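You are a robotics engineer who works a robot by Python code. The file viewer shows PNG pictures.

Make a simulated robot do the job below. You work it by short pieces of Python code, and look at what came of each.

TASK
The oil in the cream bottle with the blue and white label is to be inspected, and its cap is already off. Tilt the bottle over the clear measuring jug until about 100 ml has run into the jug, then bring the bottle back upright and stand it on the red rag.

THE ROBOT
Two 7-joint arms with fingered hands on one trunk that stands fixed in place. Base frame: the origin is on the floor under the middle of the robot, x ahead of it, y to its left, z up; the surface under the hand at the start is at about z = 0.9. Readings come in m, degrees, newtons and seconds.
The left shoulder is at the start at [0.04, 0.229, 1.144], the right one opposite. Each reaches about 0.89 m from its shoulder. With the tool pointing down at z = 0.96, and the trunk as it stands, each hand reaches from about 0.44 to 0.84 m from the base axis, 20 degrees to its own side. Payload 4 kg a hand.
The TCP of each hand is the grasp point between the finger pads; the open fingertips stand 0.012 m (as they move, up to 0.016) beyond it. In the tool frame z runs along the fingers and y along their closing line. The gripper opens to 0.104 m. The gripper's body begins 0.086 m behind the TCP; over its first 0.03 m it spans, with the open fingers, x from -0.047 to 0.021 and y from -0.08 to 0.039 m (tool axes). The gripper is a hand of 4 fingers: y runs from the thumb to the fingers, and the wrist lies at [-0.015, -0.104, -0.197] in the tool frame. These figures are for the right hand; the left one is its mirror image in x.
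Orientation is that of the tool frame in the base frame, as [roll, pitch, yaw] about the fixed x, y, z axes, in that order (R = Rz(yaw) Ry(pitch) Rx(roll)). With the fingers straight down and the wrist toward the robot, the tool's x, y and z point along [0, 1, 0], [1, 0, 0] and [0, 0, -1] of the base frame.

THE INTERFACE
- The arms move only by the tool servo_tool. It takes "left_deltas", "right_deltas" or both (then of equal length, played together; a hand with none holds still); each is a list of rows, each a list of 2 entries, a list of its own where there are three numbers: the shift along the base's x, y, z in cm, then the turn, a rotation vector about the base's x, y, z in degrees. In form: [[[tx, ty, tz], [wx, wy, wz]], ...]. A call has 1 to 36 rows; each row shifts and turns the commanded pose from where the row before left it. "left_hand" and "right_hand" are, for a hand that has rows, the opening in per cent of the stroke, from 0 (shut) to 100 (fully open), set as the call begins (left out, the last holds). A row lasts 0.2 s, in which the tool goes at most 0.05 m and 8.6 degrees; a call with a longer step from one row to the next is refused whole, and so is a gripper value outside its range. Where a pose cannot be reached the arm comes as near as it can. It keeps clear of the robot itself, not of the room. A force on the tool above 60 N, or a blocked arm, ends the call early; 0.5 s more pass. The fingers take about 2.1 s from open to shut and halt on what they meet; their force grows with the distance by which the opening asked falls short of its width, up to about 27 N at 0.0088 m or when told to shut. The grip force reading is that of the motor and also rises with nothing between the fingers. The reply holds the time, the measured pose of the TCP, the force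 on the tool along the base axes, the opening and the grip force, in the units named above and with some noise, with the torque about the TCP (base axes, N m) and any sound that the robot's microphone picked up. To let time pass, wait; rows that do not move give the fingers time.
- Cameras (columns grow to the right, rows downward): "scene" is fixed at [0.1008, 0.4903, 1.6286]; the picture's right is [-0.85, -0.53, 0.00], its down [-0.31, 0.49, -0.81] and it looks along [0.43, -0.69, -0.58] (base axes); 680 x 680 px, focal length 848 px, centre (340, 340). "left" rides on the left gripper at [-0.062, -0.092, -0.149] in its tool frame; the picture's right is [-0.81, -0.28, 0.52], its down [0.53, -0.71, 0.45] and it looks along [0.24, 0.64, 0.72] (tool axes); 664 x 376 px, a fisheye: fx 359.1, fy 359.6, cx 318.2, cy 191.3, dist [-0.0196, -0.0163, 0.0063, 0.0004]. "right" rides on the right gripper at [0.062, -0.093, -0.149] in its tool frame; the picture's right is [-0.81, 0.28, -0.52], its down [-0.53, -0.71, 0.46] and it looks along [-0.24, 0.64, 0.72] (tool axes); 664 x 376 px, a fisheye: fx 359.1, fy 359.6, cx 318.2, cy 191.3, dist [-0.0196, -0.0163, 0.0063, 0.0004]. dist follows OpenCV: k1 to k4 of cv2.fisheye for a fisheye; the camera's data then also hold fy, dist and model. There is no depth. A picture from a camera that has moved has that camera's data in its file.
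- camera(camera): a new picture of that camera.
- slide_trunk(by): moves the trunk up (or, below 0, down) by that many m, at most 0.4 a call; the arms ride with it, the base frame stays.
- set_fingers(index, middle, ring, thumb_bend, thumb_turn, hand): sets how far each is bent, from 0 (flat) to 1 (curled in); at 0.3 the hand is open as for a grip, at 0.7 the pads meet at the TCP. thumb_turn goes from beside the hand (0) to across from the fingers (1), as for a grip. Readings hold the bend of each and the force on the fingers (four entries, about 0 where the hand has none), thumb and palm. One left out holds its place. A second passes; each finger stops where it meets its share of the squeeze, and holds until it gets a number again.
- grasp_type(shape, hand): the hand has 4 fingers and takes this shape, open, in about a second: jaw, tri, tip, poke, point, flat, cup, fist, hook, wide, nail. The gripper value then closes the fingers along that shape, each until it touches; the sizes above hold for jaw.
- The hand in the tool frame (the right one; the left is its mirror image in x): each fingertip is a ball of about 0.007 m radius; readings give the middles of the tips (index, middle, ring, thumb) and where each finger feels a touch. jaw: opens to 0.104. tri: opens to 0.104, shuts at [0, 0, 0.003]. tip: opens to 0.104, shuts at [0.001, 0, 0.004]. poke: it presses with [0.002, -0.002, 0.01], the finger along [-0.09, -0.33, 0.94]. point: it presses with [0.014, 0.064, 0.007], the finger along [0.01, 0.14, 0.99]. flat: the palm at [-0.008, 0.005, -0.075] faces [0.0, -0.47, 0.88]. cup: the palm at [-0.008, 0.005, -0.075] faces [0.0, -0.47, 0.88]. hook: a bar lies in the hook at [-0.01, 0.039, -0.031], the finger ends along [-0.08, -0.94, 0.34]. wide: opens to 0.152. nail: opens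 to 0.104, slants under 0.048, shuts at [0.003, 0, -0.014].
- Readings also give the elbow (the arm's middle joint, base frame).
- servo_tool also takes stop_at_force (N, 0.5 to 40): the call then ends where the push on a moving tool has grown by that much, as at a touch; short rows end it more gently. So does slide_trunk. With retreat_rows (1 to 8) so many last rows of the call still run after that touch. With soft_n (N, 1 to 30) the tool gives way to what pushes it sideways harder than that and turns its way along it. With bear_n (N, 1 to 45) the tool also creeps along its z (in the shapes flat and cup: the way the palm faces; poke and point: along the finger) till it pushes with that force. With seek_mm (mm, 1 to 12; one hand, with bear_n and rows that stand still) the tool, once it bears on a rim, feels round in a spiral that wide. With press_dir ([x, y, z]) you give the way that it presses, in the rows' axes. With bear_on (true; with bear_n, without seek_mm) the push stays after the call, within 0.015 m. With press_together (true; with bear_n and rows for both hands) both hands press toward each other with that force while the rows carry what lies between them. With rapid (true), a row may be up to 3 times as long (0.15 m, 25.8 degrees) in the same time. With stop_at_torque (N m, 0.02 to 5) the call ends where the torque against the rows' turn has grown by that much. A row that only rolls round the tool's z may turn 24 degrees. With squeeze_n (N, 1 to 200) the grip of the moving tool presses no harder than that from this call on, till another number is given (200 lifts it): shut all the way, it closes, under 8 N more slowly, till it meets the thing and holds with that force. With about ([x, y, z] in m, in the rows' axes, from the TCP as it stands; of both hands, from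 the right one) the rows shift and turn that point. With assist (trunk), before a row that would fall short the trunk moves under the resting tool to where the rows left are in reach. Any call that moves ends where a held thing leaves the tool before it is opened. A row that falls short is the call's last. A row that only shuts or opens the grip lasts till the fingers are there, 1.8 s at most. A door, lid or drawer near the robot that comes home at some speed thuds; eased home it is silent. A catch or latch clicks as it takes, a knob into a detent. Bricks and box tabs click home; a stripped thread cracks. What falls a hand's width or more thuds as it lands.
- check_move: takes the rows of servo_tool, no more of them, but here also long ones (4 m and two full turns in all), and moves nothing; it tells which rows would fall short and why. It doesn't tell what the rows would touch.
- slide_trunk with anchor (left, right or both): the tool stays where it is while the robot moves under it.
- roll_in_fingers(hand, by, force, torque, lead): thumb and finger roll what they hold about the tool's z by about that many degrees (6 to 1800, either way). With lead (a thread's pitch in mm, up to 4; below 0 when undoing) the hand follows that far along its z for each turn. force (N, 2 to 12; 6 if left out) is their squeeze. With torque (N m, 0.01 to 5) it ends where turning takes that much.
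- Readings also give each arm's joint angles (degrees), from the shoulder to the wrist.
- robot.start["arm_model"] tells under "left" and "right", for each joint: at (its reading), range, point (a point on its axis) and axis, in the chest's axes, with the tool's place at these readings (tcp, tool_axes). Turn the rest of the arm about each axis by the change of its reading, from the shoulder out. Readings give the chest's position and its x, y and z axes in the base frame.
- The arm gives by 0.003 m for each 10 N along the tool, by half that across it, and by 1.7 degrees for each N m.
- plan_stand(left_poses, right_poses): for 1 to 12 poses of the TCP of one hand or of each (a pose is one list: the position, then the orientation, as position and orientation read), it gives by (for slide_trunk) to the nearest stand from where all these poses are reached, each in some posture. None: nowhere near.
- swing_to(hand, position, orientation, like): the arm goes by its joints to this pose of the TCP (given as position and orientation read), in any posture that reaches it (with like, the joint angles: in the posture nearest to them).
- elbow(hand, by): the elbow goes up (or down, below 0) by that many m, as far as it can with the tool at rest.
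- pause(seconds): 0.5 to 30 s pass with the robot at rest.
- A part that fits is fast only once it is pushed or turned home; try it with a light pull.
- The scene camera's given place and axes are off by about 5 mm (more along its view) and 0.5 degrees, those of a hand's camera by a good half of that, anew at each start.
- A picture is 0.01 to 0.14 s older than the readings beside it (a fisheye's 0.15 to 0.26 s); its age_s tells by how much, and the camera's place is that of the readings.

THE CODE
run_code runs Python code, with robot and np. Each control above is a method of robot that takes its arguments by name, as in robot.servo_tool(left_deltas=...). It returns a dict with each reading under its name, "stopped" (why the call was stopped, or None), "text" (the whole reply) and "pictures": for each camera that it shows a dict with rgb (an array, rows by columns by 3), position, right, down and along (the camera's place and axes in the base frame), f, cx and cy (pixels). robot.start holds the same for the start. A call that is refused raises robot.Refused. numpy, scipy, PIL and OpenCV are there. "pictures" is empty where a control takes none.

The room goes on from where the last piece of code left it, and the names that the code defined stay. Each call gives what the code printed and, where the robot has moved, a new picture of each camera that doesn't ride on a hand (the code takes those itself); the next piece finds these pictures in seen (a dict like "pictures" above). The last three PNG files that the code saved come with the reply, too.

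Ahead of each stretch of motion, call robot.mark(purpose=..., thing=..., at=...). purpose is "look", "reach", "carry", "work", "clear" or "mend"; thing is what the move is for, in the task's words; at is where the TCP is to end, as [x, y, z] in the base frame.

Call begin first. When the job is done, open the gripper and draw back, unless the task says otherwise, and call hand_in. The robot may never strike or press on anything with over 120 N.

Request:
begin()

```text
The code runs in /workdir/runs/start0.
clock: 0.0
left_position: [0.578, 0.2387, 1.2753]
left_orientation: [-180.0, -0.1, 90.1]
left_ft_force: [-0.3, -0.2, 0.4]
left_torque: [-0.02, 0.0, -0.03]
left_grip_width: 0.1036
left_gripper_force: 0.1
left_shape: jaw
left_bend: [0.3, 0.3, 0.3, 0.3, 0.97]
left_finger forces: [0.0, 0.0, 0.1, 0.0, 0.1, 0.0]
left_fingertips: [[-0.0057, 0.0583, 0.0026], [0.0107, 0.0585, 0.0031], [0.0278, 0.0592, -0.0002], [-0.0003, -0.0585, 0.0023]]
left_joint angles: [102.3, 33.3, -45.2, 83.5, 62.9, -115.3, 35.6]
left_elbow: [0.3294, 0.3979, 1.2288]
right_position: [0.6015, -0.1779, 1.2982]
right_orientation: [180.0, 0.0, 89.9]
right_ft_force: [0.0, -0.6, 0.0]
right_torque: [0.0, 0.03, -0.04]
right_grip_width: 0.1039
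right_gripper_force: 0.1
right_shape: jaw
right_bend: [0.3, 0.3, 0.3, 0.3, 0.97]
right_finger forces: [0.1, 0.0, 0.0, 0.0, 0.0, 0.0]
right_fingertips: [[0.0059, 0.058, 0.0032], [-0.0108, 0.0598, 0.0043], [-0.0276, 0.0588, -0.0003], [0.0004, -0.059, 0.0025]]
right_joint angles: [128.3, 31.2, -88.1, 73.4, -90.3, 92.3, -137.9]
right_elbow: [0.2829, -0.3817, 1.3371]
trunk travel left (down, up): [-0.35, 0.157]
chest position: [0.0147, 0.0005, 1.1443]
chest axes: [[0.9999, 0.0, -0.0137], [0.0, 1.0, 0.0], [0.0137, 0.0, 0.9999]]
at 0 s; pictures: scene
```

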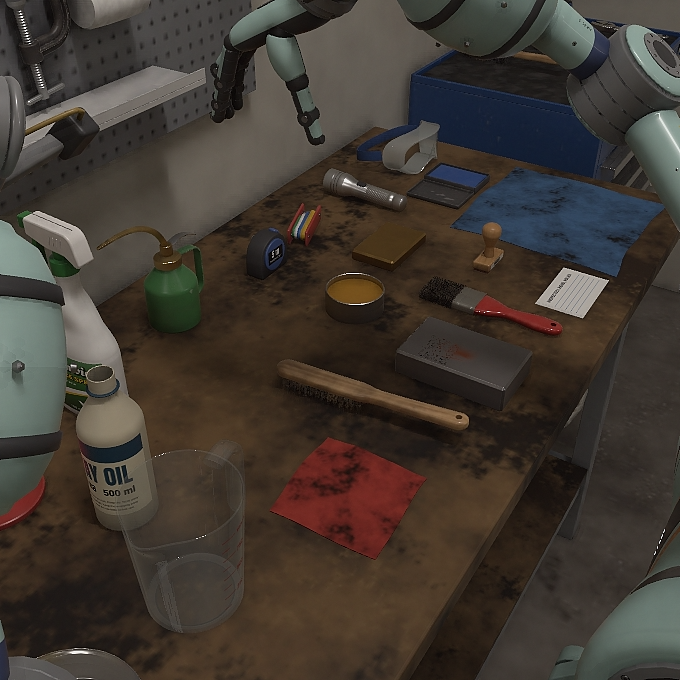

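```python
import numpy as np, cv2
from PIL import Image
print(robot.start.keys())
print(robot.start['arm_model'])
P={}
for c in ['scene','left','right']:
    r=robot.camera(camera=c)
    p=r['pictures'][c]; P[c]=p
    print(c,{k:v for k,v in p.items() if k!='rgb'})
    im=Image.fromarray(p['rgb'])
    im=im.resize((im.width*2,im.height*2),Image.LANCZOS)
    im.save(f'{c}0.png')
```

```text
dict_keys(['stopped', 'text', 'clock', 'left_position', 'left_orientation', 'left_ft_force', 'left_torque', 'left_grip_width', 'left_gripper_force', 'left_shape', 'left_bend', 'left_finger forces', 'left_fingertips', 'left_joint angles', 'left_elbow', 'right_position', 'right_orientation', 'right_ft_force', 'right_torque', 'right_grip_width', 'right_gripper_force', 'right_shape', 'right_bend', 'right_finger forces', 'right_fingertips', 'right_joint angles', 'right_elbow', 'trunk travel left (down, up)', 'chest position', 'chest axes', 'pictures', 'arm_model'])
{'left': {'at': [102.28, 33.33, -45.17, 83.54, 62.92, -115.29, 35.56], 'range': [[-66.0, 170.0], [-23.0, 147.0], [-147.0, 147.0], [2.0, 144.0], [-164.0, 164.0], [-115.0, 115.0], [-172.0, 172.0]], 'point': [[0.0243, 0.1579, 0.0007], [0.0243, 0.2289, 0.0007], [0.1084, 0.2857, 0.0202], [0.3114, 0.4002, 0.0893], [0.3666, 0.3656, 0.1723], [0.4332, 0.2525, 0.342], [0.4674, 0.2527, 0.299]], 'axis': [[0.0, -1.0, 0.0], [-0.2261, 0.0, 0.9741], [-0.8139, -0.5494, -0.1889], [0.5377, -0.5891, -0.6032], [-0.3103, 0.527, -0.7912], [-0.4532, -0.8136, -0.3641], [-0.6229, -0.0031, 0.7823]], 'slides': [False, False, False, False, False, False, False], 'tcp': [0.5429, 0.2382, 0.1476], 'tool_axes': [[-0.0022, 1.0, 0.0023], [0.9996, 0.0021, 0.0267], [0.0267, 0.0023, -0.9996]]}, 'right': {'at': [128.33, 31.21, -88.1, 73.38, -90.27, 92.3, -137.85], 'range':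 [[-66.0, 170.0], [-23.0, 147.0], [-147.0, 147.0], [2.0, 144.0], [-164.0, 164.0], [-115.0, 115.0], [-172.0, 172.0]], 'point': [[0.0243, -0.1579, 0.0007], [0.0243, -0.2289, 0.0007], [0.0929, -0.2825, 0.0565], [0.2645, -0.3814, 0.1973], [0.3365, -0.3363, 0.2596], [0.4556, -0.1924, 0.3652], [0.4899, -0.1925, 0.3222]], 'axis': [[0.0, -1.0, 0.0], [0.6309, 0.0, -0.7759], [0.6636, -0.5182, 0.5396], [-0.6439, -0.0283, 0.7646], [0.5549, 0.6708, 0.4921], [-0.5238, 0.7412, -0.4197], [0.6235, -0.0021, -0.7818]], 'slides': [False, False, False, False, False, False, False], 'tcp': [0.5654, -0.1778, 0.1709], 'tool_axes': [[0.001, 1.0, -0.0018], [0.9996, -0.001, 0.0274], [0.0274, -0.0018, -0.9996]]}}
scene {'position': array([0.1008, 0.4903, 1.6286]), 'right': array([-0.8479, -0.5301,  0.    ]), 'down': array([-0.3089,  0.494 , -0.8127]), 'along': array([ 0.4308, -0.6891, -0.5827]), 'f': 848.0, 'cx': 340.0, 'cy': 340.0, 'age_s': 0.095}
left {'position': array([0.4864, 0.1754, 1.4252]), 'right': array([-0.2738, -0.8093, -0.5198]), 'down': array([-0.7144,  0.5329, -0.4534]), 'along': array([ 0.6439,  0.2472, -0.7241]), 'f': 359.1, 'cx': 318.2, 'cy': 191.3, 'fy': 359.6, 'dist': array([-0.0196, -0.0163,  0.0063,  0.0004]), 'model': 'fisheye', 'age_s': 0.183}
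right {'position': array([ 0.5104, -0.1155,  1.4468]), 'right': array([ 0.2752, -0.8085,  0.5202]), 'down': array([-0.7142, -0.5341, -0.4524]), 'along': array([ 0.6436, -0.247 , -0.7244]), 'f': 359.1, 'cx': 318.2, 'cy': 191.3, 'fy': 359.6, 'dist': array([-0.0196, -0.0163,  0.0063,  0.0004]), 'model': 'fisheye', 'age_s': 0.246}
at 0 s; pictures: scene0.png, left0.png, right0.png
```

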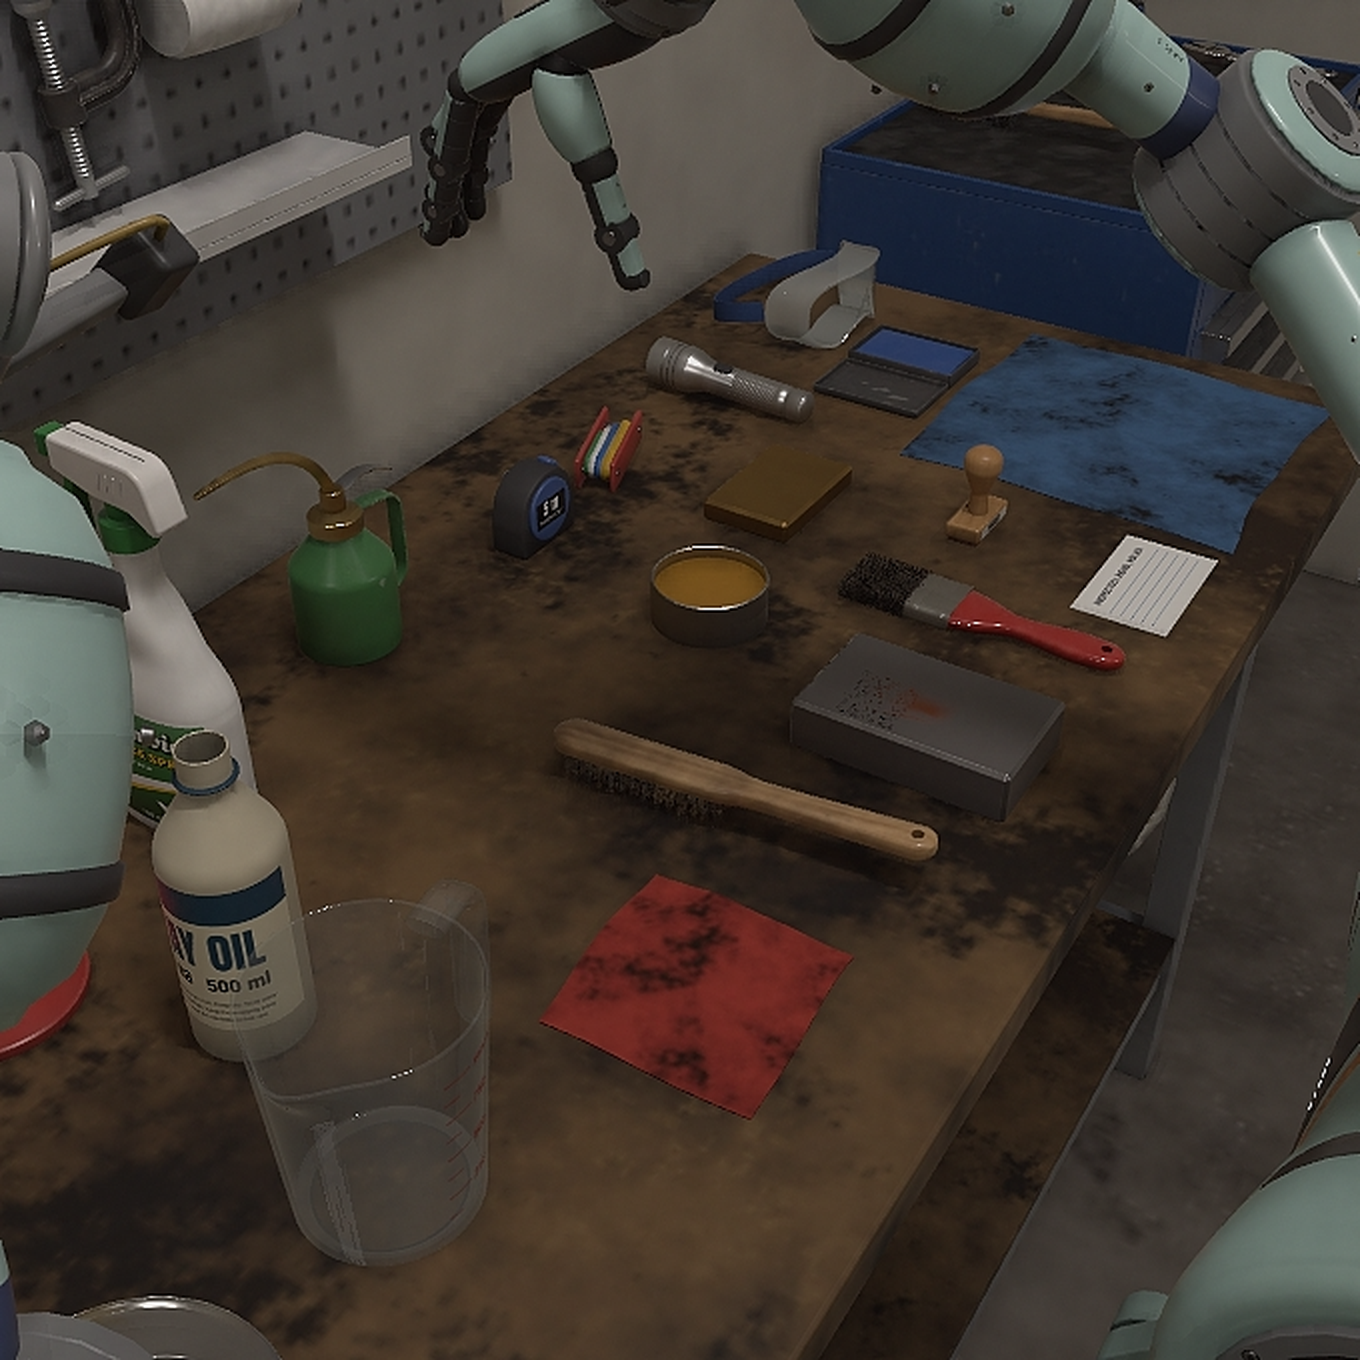

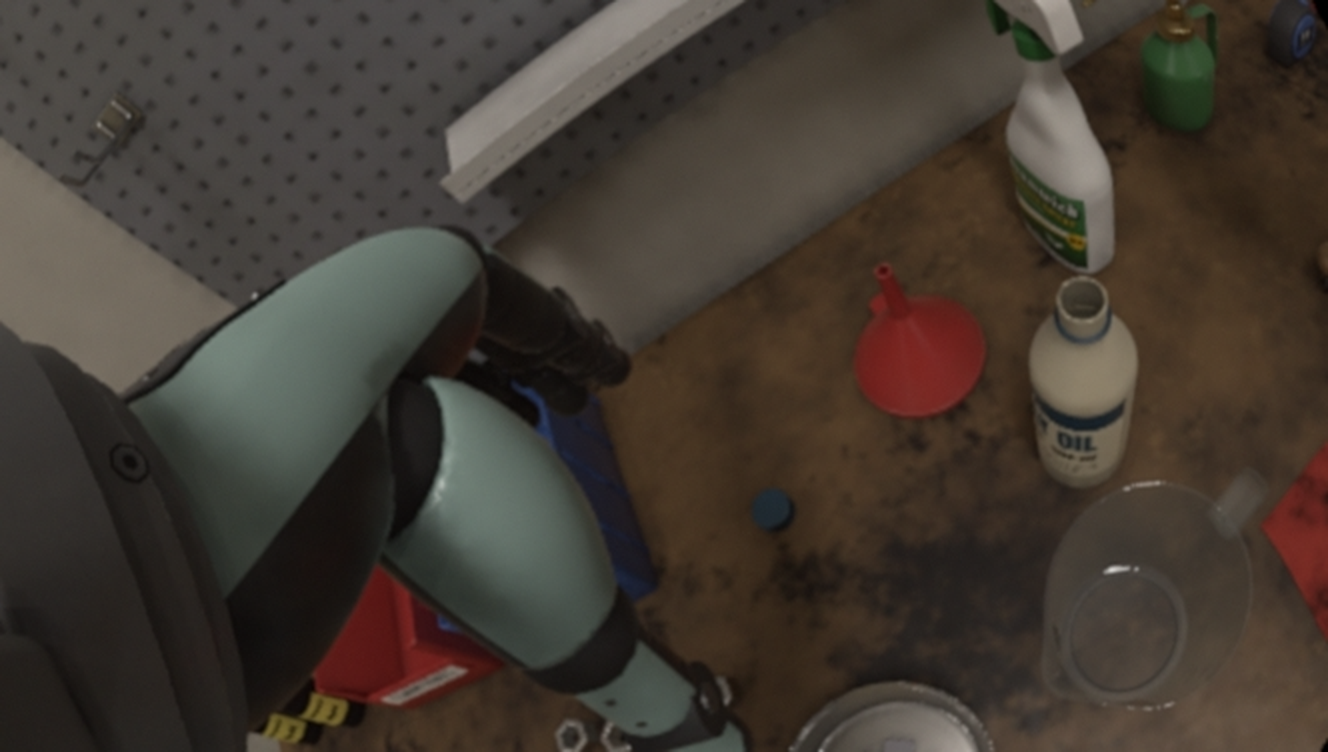

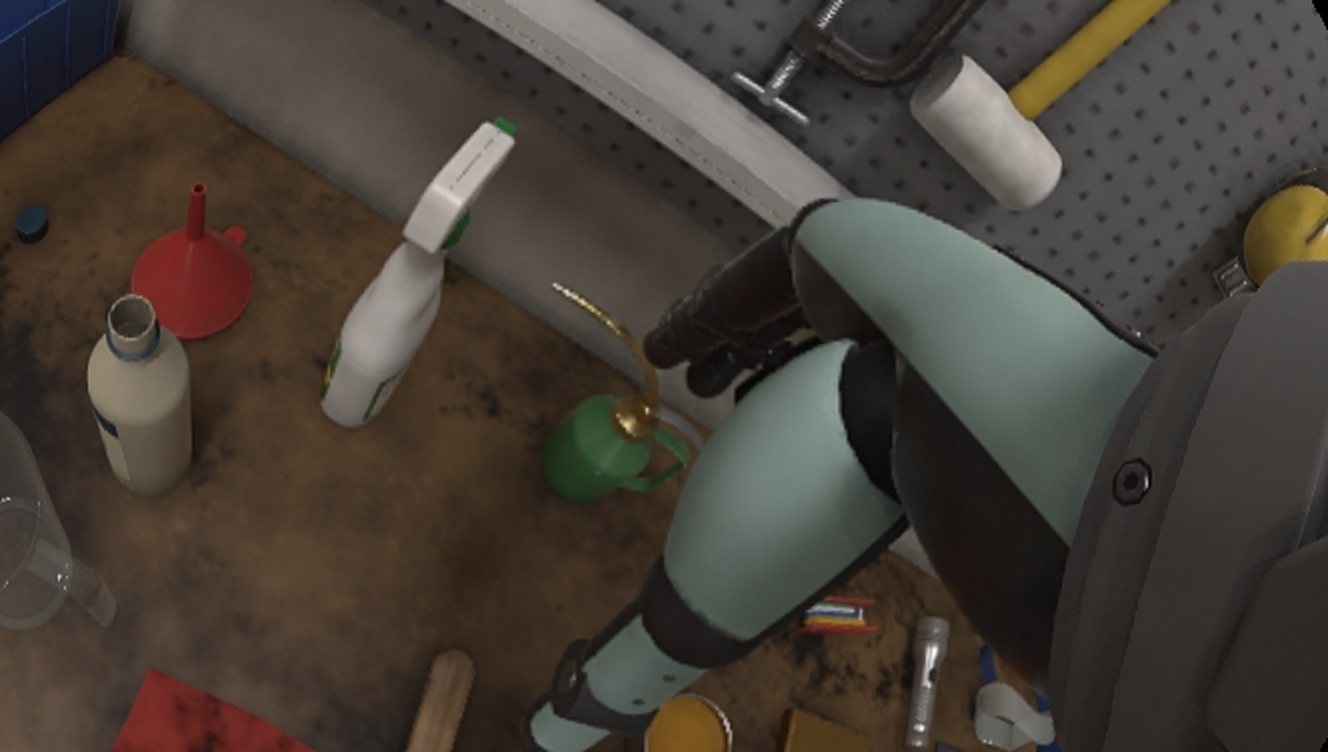

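```python
def ray(p,u,v):
    if p.get('model')=='fisheye':
        K=np.array([[p['f'],0,p['cx']],[0,p['fy'],p['cy']],[0,0,1.]])
        xy=cv2.fisheye.undistortPoints(np.array([[[u,v]]],float),K,np.array(p['dist'],float))[0,0]
    else:
        xy=np.array([(u-p['cx'])/p['f'],(v-p['cy'])/p['f']])
    d=xy[0]*np.array(p['right'])+xy[1]*np.array(p['down'])+np.array(p['along'])
    return np.array(p['position']),d/np.linalg.norm(d)
def proj(p,X):
    X=np.atleast_2d(np.array(X,float))-p['position']
    c=np.stack([X@p['right'],X@p['down'],X@p['along']],1)
    if p.get('model')=='fisheye':
        r=np.hypot(c[:,0],c[:,1]); th=np.arctan2(r,c[:,2]); k=p['dist']
        td=th*(1+k[0]*th**2+k[1]*th**4+k[2]*th**6+k[3]*th**8)
        return np.stack([p['cx']+p['f']*td*c[:,0]/r,p['cy']+p['fy']*td*c[:,1]/r],1)
    return np.stack([p['cx']+p['f']*c[:,0]/c[:,2],p['cy']+p['f']*c[:,1]/c[:,2]],1)
def onz(p,u,v,z):
    o,d=ray(p,u,v); return o+d*(z-o[2])/d[2]
def tri(obs):
    A=np.zeros((3,3));b=np.zeros(3)
    rs=[ray(*o) for o in obs]
    for o,d in rs:
        M=np.eye(3)-np.outer(d,d);A+=M;b+=M@o
    X=np.linalg.solve(A,b)
    return X,[np.linalg.norm(np.cross(X-o,d)) for o,d in rs]
def crop(p,box,s,name,gain=1.6,pts=None,grid=20):
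    x0,y0,x1,y1=box
    a=p['rgb'][y0:y1,x0:x1].astype(float)/255
    a=np.clip((a*gain)**0.85,0,1)
    im=cv2.resize((a*255).astype(np.uint8),None,fx=s,fy=s,interpolation=cv2.INTER_CUBIC)
    im=np.ascontiguousarray(im)
    if grid:
        for x in range((x0//grid+1)*grid,x1,grid):
            X=int((x-x0+0.5)*s); cv2.line(im,(X,0),(X,8),(255,255,0),1); cv2.putText(im,str(x),(X-12,20),0,0.4,(255,255,0),1)
        for y in range((y0//grid+1)*grid,y1,grid):
            Y=int((y-y0+0.5)*s); cv2.line(im,(0,Y),(8,Y),(255,255,0),1); cv2.putText(im,str(y),(10,Y+4),0,0.4,(255,255,0),1)
    if pts is not None:
        for (u,v) in pts:
            cv2.circle(im,(int((u-x0+0.5)*s),int((v-y0+0.5)*s)),1,(0,255,0),-1)
    Image.fromarray(im).save(name)
crop(P['scene'],(50,350,290,650),4,'a.png')
crop(P['left'],(480,120,664,376),5,'b.png')
crop(P['right'],(0,120,150,376),5,'c.png')
print(tri([(P['scene'],100.5,373.5),(P['left'],541,149),(P['right'],66,158)]))
```

```text
(array([0.66033563, 0.04462543, 1.1005579 ]), [np.float64(0.004096269603856291), np.float64(0.003929190092927048), np.float64(0.0014804135877299104)])
at 0 s; pictures: a.png, b.png, c.png
```

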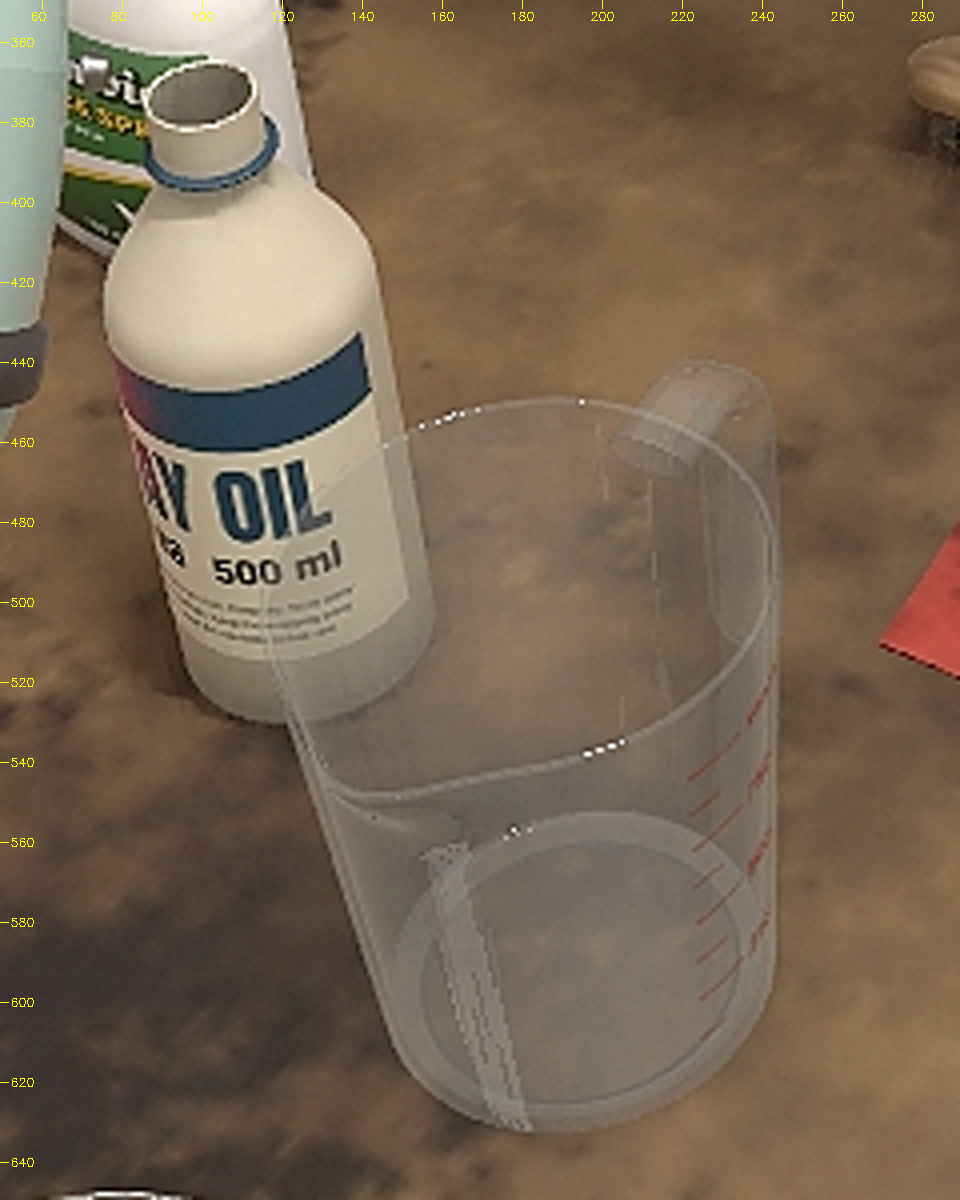

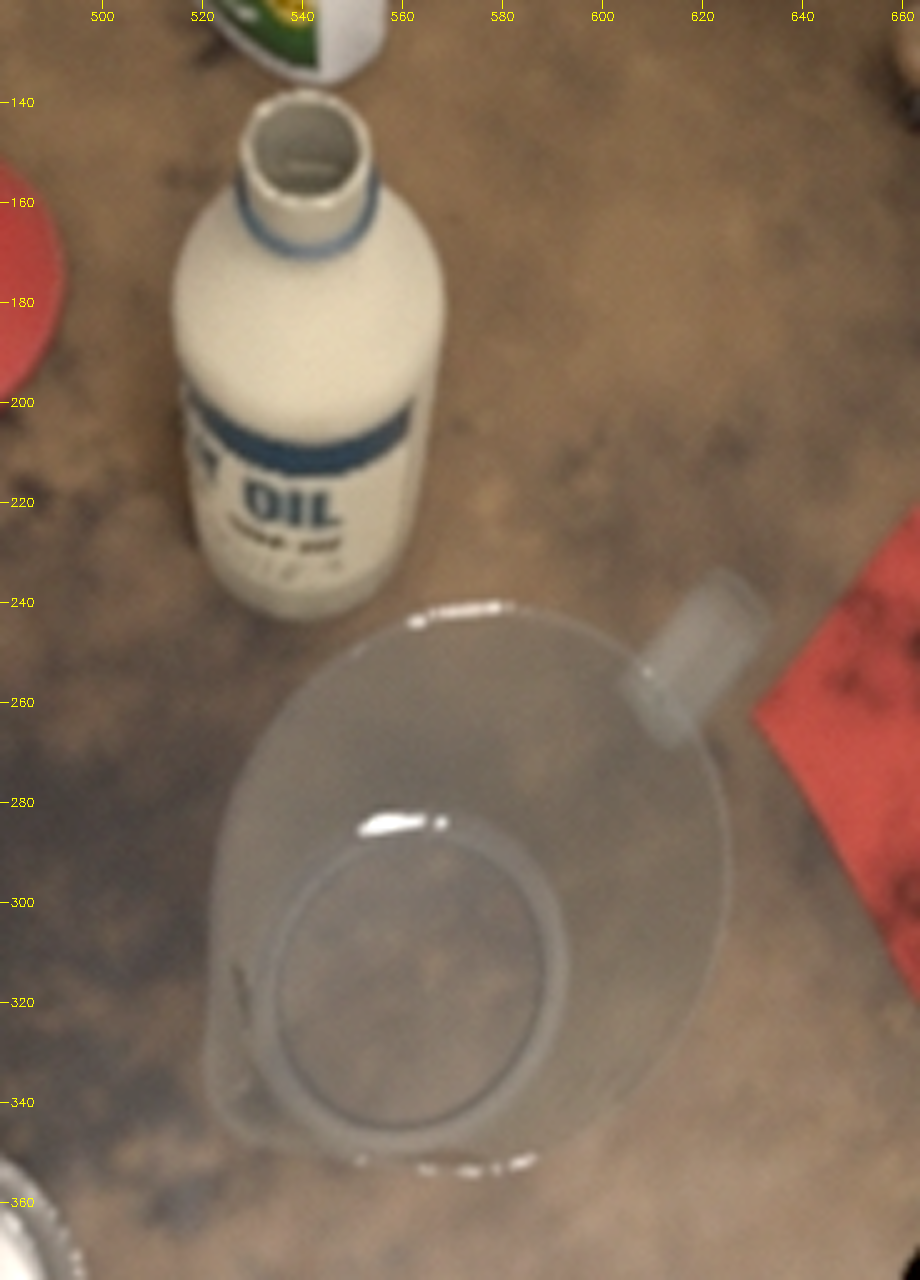

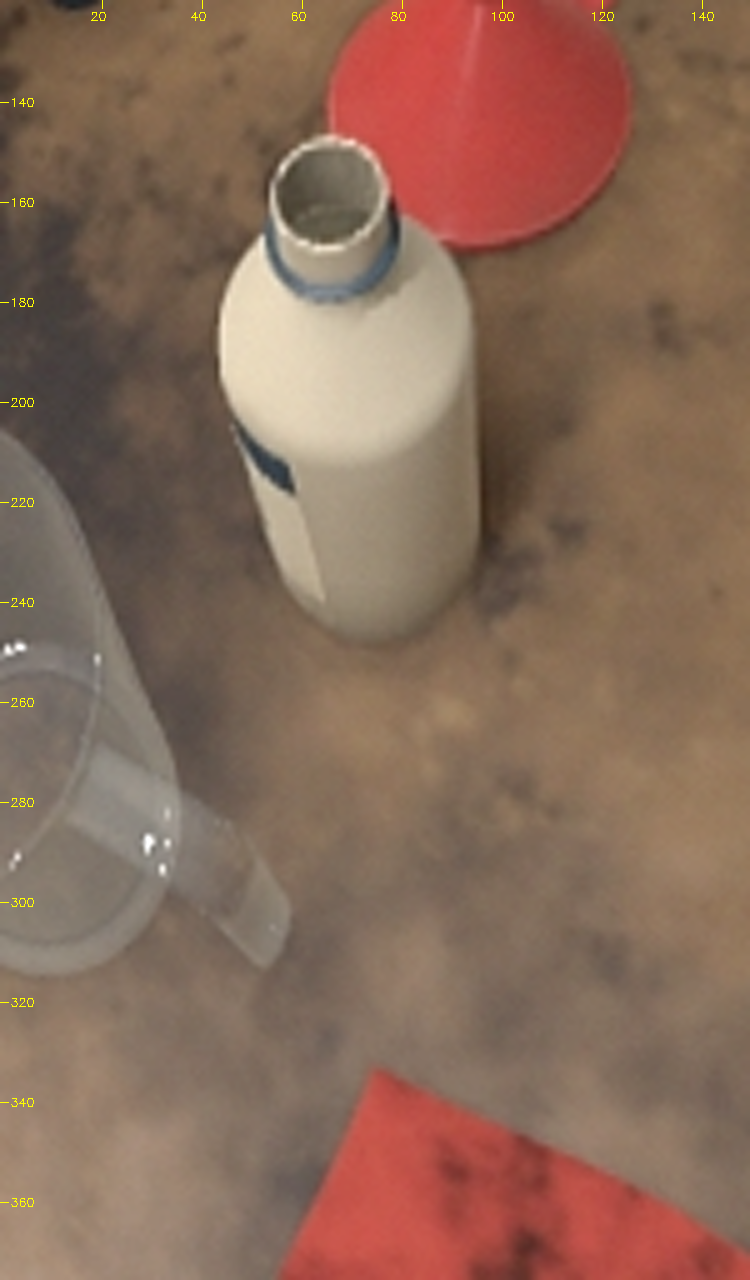

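```python
S,L,R=P['scene'],P['left'],P['right']
print('rag corner',tri([(S,269.3,511),(L,630,262),(R,75,333)]))
print('rag corner LR',tri([(L,630,262),(R,75,333)]))
print('mouth',tri([(S,100,373.3),(L,540.8,149.3),(R,65.5,158)]))
print('mouth LR',tri([(L,540.8,149.3),(R,65.5,158)]))
print('funnel tip',tri([(L,441.5,135),(R,99,94)]))
print('cap',tri([(L,386,254),(R,16,109)]))
print('can tip',tri([(S,97.5,248.5),(R,277.5,142.5)]))
for z in (0.895,0.9,0.905):
    print(z,[onz(S,u,v,z).round(3) for u,v in [(269.5,511),(328.5,437),(426.5,479),(376,559)]])
crop(S,(200,330,480,600),4,'a.png')
crop(S,(200,490,260,640),8,'b.png',gain=2.2)
crop(R,(0,60,400,376),3,'c.png')
```

```text
rag corner (array([ 0.52263779, -0.03924089,  0.9051012 ]), [np.float64(0.0038071388730665547), np.float64(0.003436902243454382), np.float64(0.002255092960256283)])
rag corner LR (array([ 0.52120493, -0.04082972,  0.89916418]), [np.float64(0.0015814015230445437), np.float64(0.001581401523044739)])
mouth (array([0.66004969, 0.0451211 , 1.10099333]), [np.float64(0.0044387749904851856), np.float64(0.00401107336250217), np.float64(0.0016458070469122245)])
mouth LR (array([0.6595379 , 0.04451023, 1.09723649]), [np.float64(0.0018192095928116997), np.float64(0.0018192095928117298)])
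funnel tip (array([0.80445162, 0.11168016, 1.02581971]), [np.float64(0.0015671031127024065), np.float64(0.0015671031127022195)])
cap (array([0.75065832, 0.28078492, 0.91391344]), [np.float64(0.002343134156488415), np.float64(0.002343134156488273)])
can tip (array([ 0.8694033 , -0.15525499,  1.08634344]), [np.float64(0.0033305712321492005), np.float64(0.0033305712321495965)])
0.895 [array([ 0.532, -0.046,  0.895]), array([ 0.543, -0.189,  0.895]), array([ 0.402, -0.188,  0.895]), array([ 0.392, -0.05 ,  0.895])]
0.9 [array([ 0.529, -0.042,  0.9  ]), array([ 0.54 , -0.184,  0.9  ]), array([ 0.4  , -0.184,  0.9  ]), array([ 0.39 , -0.047,  0.9  ])]
0.905 [array([ 0.526, -0.038,  0.905]), array([ 0.537, -0.179,  0.905]), array([ 0.398, -0.179,  0.905]), array([ 0.388, -0.043,  0.905])]
at 0 s; pictures: a.png, b.png, c.png
```

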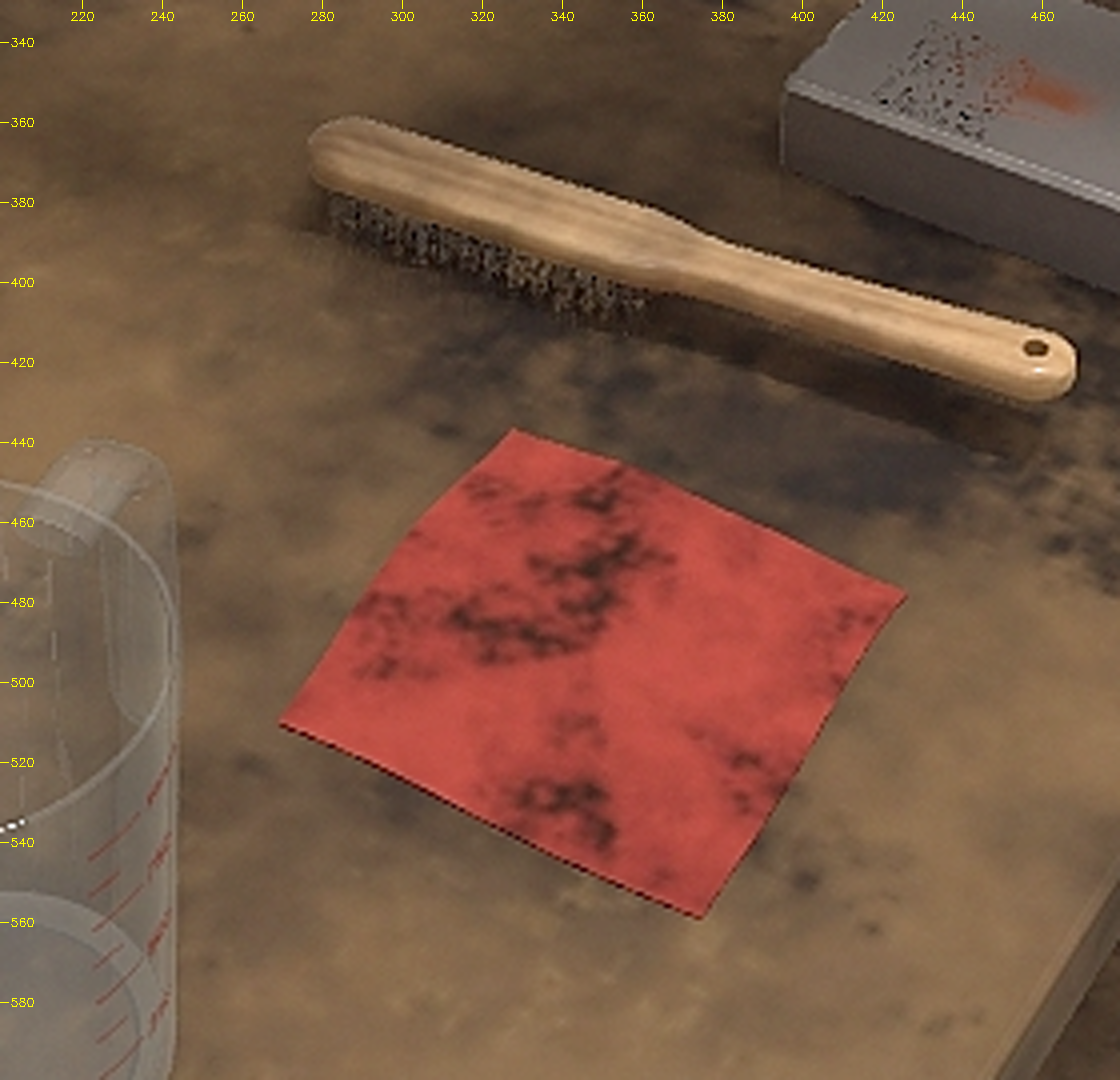

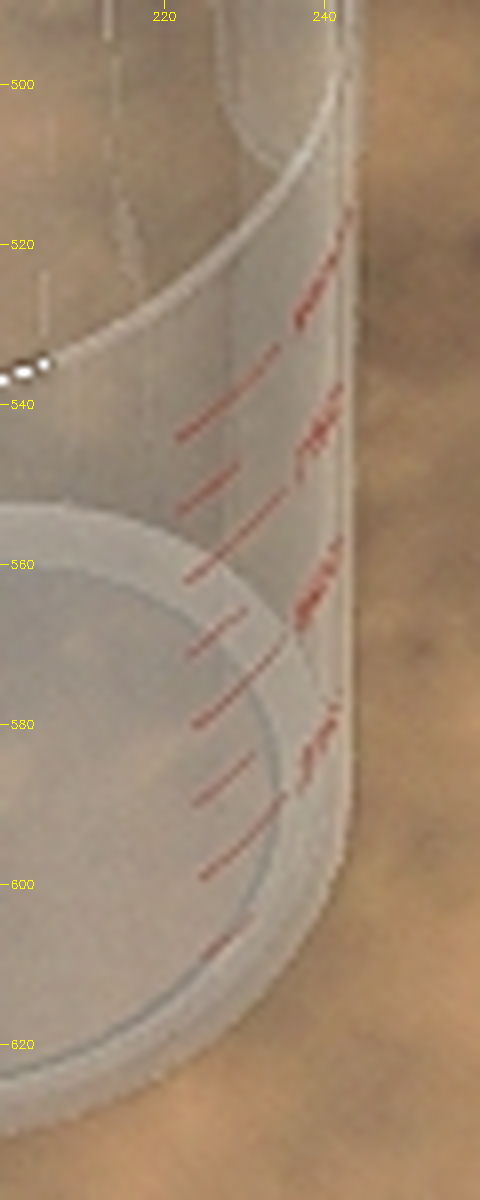

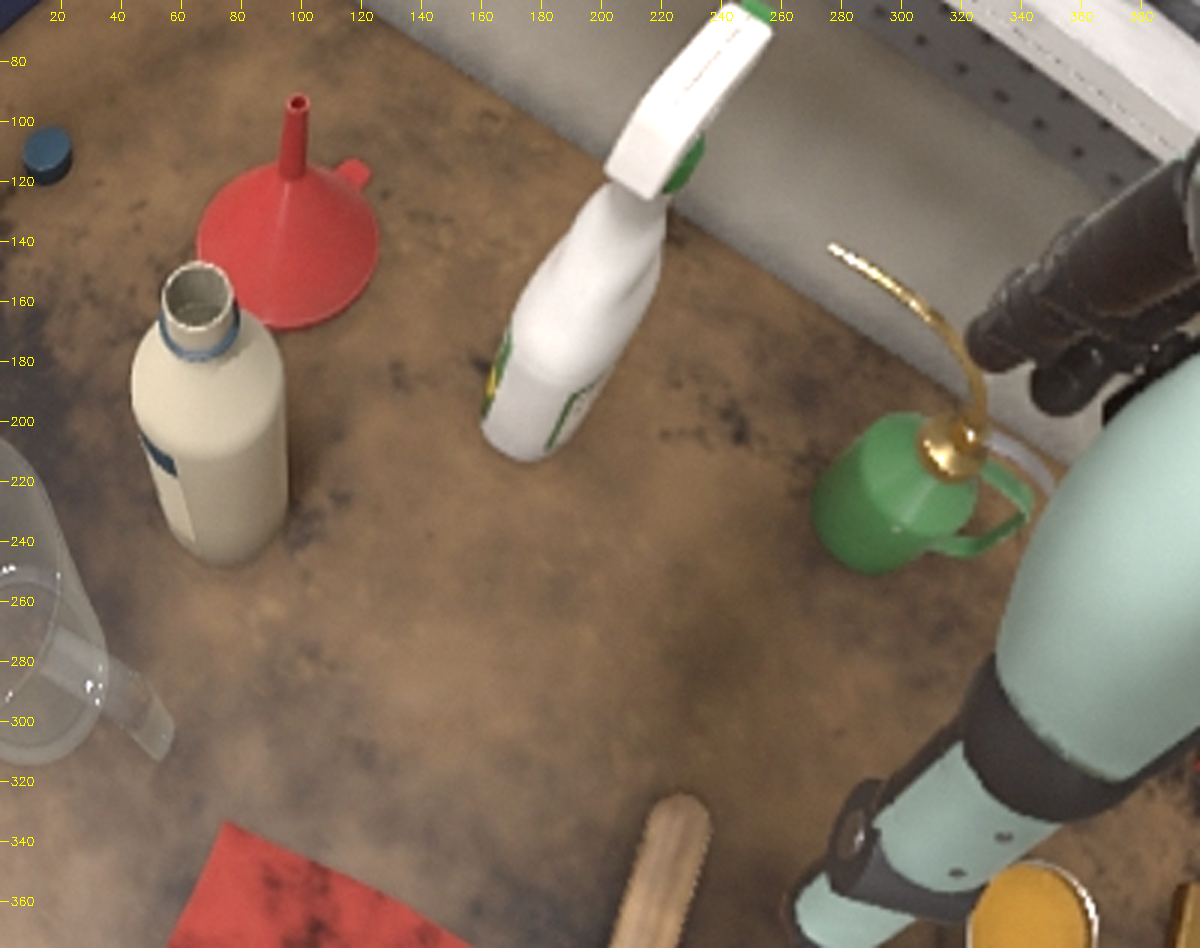

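```python
from scipy.optimize import least_squares
def cs(x,y): return (50+x/4-0.5,350+y/4-0.5)
def cl(x,y): return (480+x/5-0.5,120+y/5-0.5)
def cr(x,y): return (0+x/5-0.5,120+y/5-0.5)
def fitc(obs,x0,fixz=None):
    def f(x):
        z=x[2] if fixz is None else fixz
        return [np.hypot(*(onz(p,u,v,z)[:2]-x[:2]))-x[3] for p,(u,v) in obs]
    s=least_squares(f,x0); return s.x.round(4),np.round(s.fun*1000,1)
rimS=[(S,cs(*a)) for a in [(422,426),(500,405),(582,402),(680,428),(745,480),(773,555),(745,650),(690,708),(620,743),(330,487),(275,560),(265,600)]]
rimL=[(L,cl(*a)) for a in [(415,622),(495,608),(580,625),(700,745),(728,860),(705,980),(620,1100),(530,1160),(350,655),(270,745),(230,820)]]
rimR=[(R,cr(*a)) for a in [(97,660),(80,760),(15,860),(85,570),(40,470)]]
print('rim S+L',fitc(rimS+rimL,[.52,.11,1.05,.06]))
print('rim all',fitc(rimS+rimL+rimR[:3],[.52,.11,1.05,.06]))
baseS=[(S,cs(*a)) for a in [(400,1060),(450,1110),(560,1132),(660,1110),(740,1050),(775,980)]]
baseL=[(L,cl(*a)) for a in [(470,822),(545,885),(568,960),(540,1070),(470,1135),(390,1152),(300,1120),(255,1020),(275,910)]]
baseR=[(R,cr(*a)) for a in [(40,975),(120,945),(170,880),(178,800)]]
print('base',fitc(baseS+baseL+baseR,[.52,.11,.9,.05]))
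inS=[(S,cs(*a)) for a in [(420,1000),(450,910),(520,860),(600,842),(690,865),(738,945),(710,1030),(640,1088),(560,1105),(470,1080)]]
inL=[(L,cl(*a)) for a in [(420,832),(505,865),(545,960),(520,1055),(460,1112),(390,1130),(310,1095),(277,1010),(295,915),(350,850)]]
print('inner',fitc(inS+inL,[.52,.11,.9,.05]))
print('inner L',[fitc(inL,[.52,.11,.9,.05],fixz=z)[0] for z in (.9,.905,.91)])
print('inner S',[fitc(inS,[.52,.11,.9,.05],fixz=z)[0] for z in (.9,.905,.91)])
mS=[(S,cs(*a)) for a in [(146,105),(160,78),(205,61),(245,70),(257,90),(235,118),(190,130),(158,123)]]
mL=[(L,cl(*a)) for a in [(243,152),(262,108),(308,90),(352,108),(369,148),(350,190),(305,207),(262,190)]]
mR=[(R,cr(*a)) for a in [(271,198),(290,152),(335,135),(372,152),(388,190),(368,235),(325,251),(286,235)]]
print('mouth',fitc(mS+mL+mR,[.66,.045,1.1,.014]), fitc(mL+mR,[.66,.045,1.1,.014]))
# body radius from silhouettes
def dist_axis(p,u,v,c):
    o,d=ray(p,u,v); n=np.array([-d[1],d[0]])/np.hypot(d[0],d[1]); t=((c-o[:2])@d[:2])/(d[:2]@d[:2])
    return (o[:2]-c)@n, o[2]+t*d[2]
c=np.array([.6595,.0445])
for p,pts in [(S,[cs(106,310),cs(375,260),cs(180,640),cs(432,600),cs(140,470),cs(405,430)]),(L,[cl(173,300),cl(444,300),cl(192,500),cl(416,500)]),(R,[cr(219,350),cr(473,320),cr(270,540),cr(481,530)])]:
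    print([np.round(dist_axis(p,u,v,c),4) for u,v in pts])
bS=[(S,cs(*a)) for a in [(190,680),(230,712),(290,723),(350,710),(405,680),(430,635)]]
bL=[(L,cl(*a)) for a in [(215,575),(260,610),(305,620),(355,606),(395,570)]]
bR=[(R,cr(*a)) for a in [(290,595),(330,632),(380,643),(430,628),(470,585)]]
print('bottle base',fitc(bS+bL+bR,[.66,.045,.9,.035]), fitc(bL+bR,[.66,.045,.9,.035],fixz=.903))
print('handle', tri([(S,*cs(715,372)),(L,*cl(745,590)),(R,*cr(270,925))]))
print('spout',tri([(S,*cs(345,795)),(L,*cl(222,1125))]))
```

```text
rim S+L (array([0.5188, 0.0971, 1.0576, 0.0575]), array([ 1.3,  0.4, -0.6, -1.7, -2.1, -1.6,  0.1,  1.4,  1. ,  1. ,  2.3,
        2.6, -0.6,  0.5,  1.4,  1.6,  1.8,  0.6, -1. , -0.7, -1.4, -3.5,
       -2.9]))
rim all (array([0.5216, 0.0927, 1.0512, 0.0583]), array([ 2.8,  1.5,  0. , -1.9, -3.1, -3.2, -1.9, -0.5, -0.6,  2.7,  3.8,
        3.8, -3.6, -3. , -2.2, -0.9,  0.6,  1. ,  1.1,  2.5, -3.7, -4.2,
       -2.4,  3. ,  4.4,  4.1]))
base (array([0.5221, 0.0917, 0.9042, 0.049 ]), array([ 4.6,  3. , -1.1, -2.5, -3.2, -3. , -3.3, -1.6,  0.4,  2.2,  1.9,
        0.6,  0.4, -2.5, -3.4,  2. ,  1.3,  2.7,  1.5]))
inner (array([0.5211, 0.095 , 0.9115, 0.0409]), array([ 2.3,  1.8,  0.1, -1. , -2. , -3.1, -2.4,  0.1,  1.2,  2. ,  0.3,
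        1.7,  2.2,  2.2,  1.3,  0.4, -1. , -3.4, -2.6, -0. ]))
inner L [array([0.5205, 0.091 , 0.8669, 0.0419]), array([0.5202, 0.0918, 0.8841, 0.0415]), array([0.5199, 0.0926, 0.8882, 0.0411])]
inner S [array([0.5295, 0.0909, 0.902 , 0.0414]), array([0.5265, 0.0936, 0.9325, 0.0411]), array([0.5236, 0.0964, 0.9981, 0.0408])]
mouth (array([0.6592, 0.0452, 1.103 , 0.0144]), array([ 3.3,  4.6,  3.2, -1.3, -4.5, -5.1, -1.7,  1.4, -0.8, -4.7, -4.3,
       -1.2,  1.7,  3.7,  4.2,  2.4, -2.1, -2.7, -1.6, -0.3,  1.4,  2.6,
        1.8, -0. ])) (array([0.6595, 0.0448, 1.0978, 0.0144]), array([-1.2, -2.4, -1.1,  0.3,  1.2,  1.6,  1.4,  0.3, -1.3,  0.7,  1.8,
        1.4,  0.8, -0.2, -1.3, -1.8]))
[array([0.0382, 1.0451]), array([-0.0306,  1.0418]), array([0.0396, 0.9233]), array([-0.0297,  0.9142]), array([0.0393, 0.9886]), array([-0.0306,  0.9805])]
[array([0.0339, 1.0392]), array([-0.0357,  1.0403]), array([0.0353, 0.9186]), array([-0.0363,  0.9228])]
[array([0.0332, 1.0484]), array([-0.0353,  1.0421]), array([0.0344, 0.93  ]), array([-0.036,  0.906])]
bottle base (array([0.661 , 0.0458, 0.9192, 0.0402]), array([-0.6,  0.7,  1.3,  0.2, -0.8, -5.3, -2.1,  0.6,  2.3,  2.3,  1.2,
       -2.4,  0.3,  1.4,  1.3, -0.2])) (array([0.6594, 0.0449, 0.9   , 0.0353]), array([-0.2, -0.1,  0.7,  1. ,  1.4, -0.9, -1. , -1. , -0.5,  0.5]))
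handle (array([ 0.53963266, -0.0111692 ,  1.01969727]), [np.float64(0.01160193896888281), np.float64(0.005169926801318068), np.float64(0.010046103622044111)])
spout (array([0.50864193, 0.16521059, 1.05519198]), [np.float64(0.0032131304153075963), np.float64(0.003213130415307466)])
at 0 s; pictures: none, as the robot has not moved
```

```python
from scipy.spatial.transform import Rotation as Rot
def RR(o): return Rot.from_euler('xyz',o,degrees=True).as_matrix()
st=robot.start
print('spray base R',[onz(R,u,v,.9).round(3) for u,v in [(161,202),(167,211),(176,213),(185,209),(195,195)]])
print('spray base L',[onz(L,u,v,.9).round(3) for u,v in [(523,120),(533,131),(544,136),(553,131),(557,122)]])
print('spray head',tri([(S,88,262),(R,214,124)]),tri([(S,22,214),(R,251,61)]))
print('can base',[onz(R,u,v,.9).round(3) for u,v in [(271,230),(278,245),(291,250),(303,245)]],[onz(S,u,v,.9).round(3) for u,v in [(150,320),(174,333),(200,318)]])
print('brush',[onz(S,u,v,.93).round(3) for u,v in [(277,366),(468,421),(458,416)]], tri([(S,283,361),(R,227,327)]))
print('table edge',[onz(S,u,v,.9).round(3) for u,v in [(404,680),(500,520),(625,325)]])
print('block',[onz(S,u,v,.935).round(3) for u,v in [(396,352),(503,389),(532,352),(430,318)]])
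print('bowl',[onz(L,u,v,.93).round(3) for u,v in [(450,341),(497,372),(397,372)]])
# hand geometry in plane x_tool=0
Rr=RR(st['right_orientation']); pr=np.array(st['right_position'])
def onplane(p,u,v,p0,n):
    o,d=ray(p,u,v); return o+d*((p0-o)@n)/(d@n)
for nm,(u,v) in dict(thumbtip=(316,138),thumbj=(308,118),thumbj2=(298,83),thumbbase=(283,38),thumbbase_in=(267,45),thumb_in2=(286,82),idx_knuckle=(232,42),idx_tip=(217,116),idx_mid=(220,68),palm=(255,42)).items():
    print(nm,(Rr.T@(onplane(S,u,v,pr,Rr[:,0])-pr)).round(3))
AM=st['arm_model']['right']
def fk(q,cp,ca,arm=AM):
    T=np.eye(4); pts=[]
    for i in range(7):
        a=np.array(arm['axis'][i]);a/=np.linalg.norm(a);p=np.array(arm['point'][i])
        pts.append(T[:3,:3]@p+T[:3,3])
        Ri=Rot.from_rotvec(a*np.radians(q[i]-arm['at'][i])).as_matrix()
        Ti=np.eye(4);Ti[:3,:3]=Ri;Ti[:3,3]=p-Ri@p
        T=T@Ti
    tcp=T[:3,:3]@np.array(arm['tcp'])+T[:3,3]; Rt=T[:3,:3]@np.array(arm['tool_axes']).T
    C=np.array(ca).T
    return C@tcp+cp, C@Rt, np.array(pts)@C.T+cp
t,Rt,pts=fk(st['right_joint angles'],np.array(st['chest position']),st['chest axes'])
print(t,Rt.round(3),pts.round(3),proj(S,pts).round(0))
crop(S,(180,0,680,260),2,'a.png',pts=proj(S,pts),grid=40)
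crop(S,(190,0,400,160),5,'b.png',gain=2.2)
```

```text
spray base R [array([ 0.783, -0.051,  0.9  ]), array([ 0.776, -0.068,  0.9  ]), array([ 0.782, -0.083,  0.9  ]), array([ 0.797, -0.092,  0.9  ]), array([ 0.831, -0.093,  0.9  ])]
spray base L [array([ 0.828, -0.047,  0.9  ]), array([ 0.798, -0.047,  0.9  ]), array([ 0.777, -0.056,  0.9  ]), array([ 0.775, -0.076,  0.9  ]), array([ 0.784, -0.095,  0.9  ])]
spray head (array([ 0.79268707, -0.07360497,  1.13098909]), [np.float64(0.0029858820252388297), np.float64(0.0029858820252389273)]) (array([ 0.87940067, -0.06403413,  1.17202642]), [np.float64(0.0034929672175619464), np.float64(0.0034929672175622773)])
can base [array([ 0.854, -0.244,  0.9  ]), array([ 0.834, -0.267,  0.9  ]), array([ 0.839, -0.294,  0.9  ]), array([ 0.862, -0.312,  0.9  ])] [array([ 0.913, -0.262,  0.9  ]), array([ 0.859, -0.255,  0.9  ]), array([ 0.852, -0.307,  0.9  ])]
brush [array([ 0.658, -0.239,  0.93 ]), array([ 0.39 , -0.273,  0.93 ]), array([ 0.405, -0.275,  0.93 ])] (array([ 0.64052119, -0.23007394,  0.95127007]), [np.float64(0.00025784728070145135), np.float64(0.0002578472807014031)])
table edge [array([0.296, 0.064, 0.9  ]), array([ 0.299, -0.17 ,  0.9  ]), array([ 0.295, -0.633,  0.9  ])]
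block [array([ 0.533, -0.347,  0.935]), array([ 0.376, -0.35 ,  0.935]), array([ 0.374, -0.446,  0.935]), array([ 0.532, -0.446,  0.935])]
bowl [array([0.57 , 0.245, 0.93 ]), array([0.499, 0.206, 0.93 ]), array([0.564, 0.331, 0.93 ])]
thumbtip [ 0.    -0.055 -0.002]
thumbj [ 0.    -0.046 -0.021]
thumbj2 [ 0.    -0.035 -0.054]
thumbbase [ 0.    -0.019 -0.094]
thumbbase_in [ 0.     0.    -0.085]
thumb_in2 [-0.    -0.021 -0.052]
idx_knuckle [ 0.     0.043 -0.081]
idx_tip [0.    0.071 0.001]
idx_mid [ 0.     0.061 -0.052]
palm [-0.     0.015 -0.085]
[ 0.58247032 -0.17724917  1.30713024] [[ 0.     1.     0.014]
 [ 1.    -0.    -0.003]
 [-0.003  0.014 -1.   ]] [[ 0.039 -0.157  1.145]
 [ 0.039 -0.228  1.145]
 [ 0.108 -0.282  1.199]
 [ 0.282 -0.381  1.338]
 [ 0.355 -0.336  1.399]
 [ 0.475 -0.192  1.503]
 [ 0.509 -0.192  1.459]] [[818. 452.]
 [830. 405.]
 [775. 302.]
 [648.  90.]
 [572.  27.]
 [393. -82.]
 [358. -31.]]
at 0 s; pictures: a.png, b.png
```

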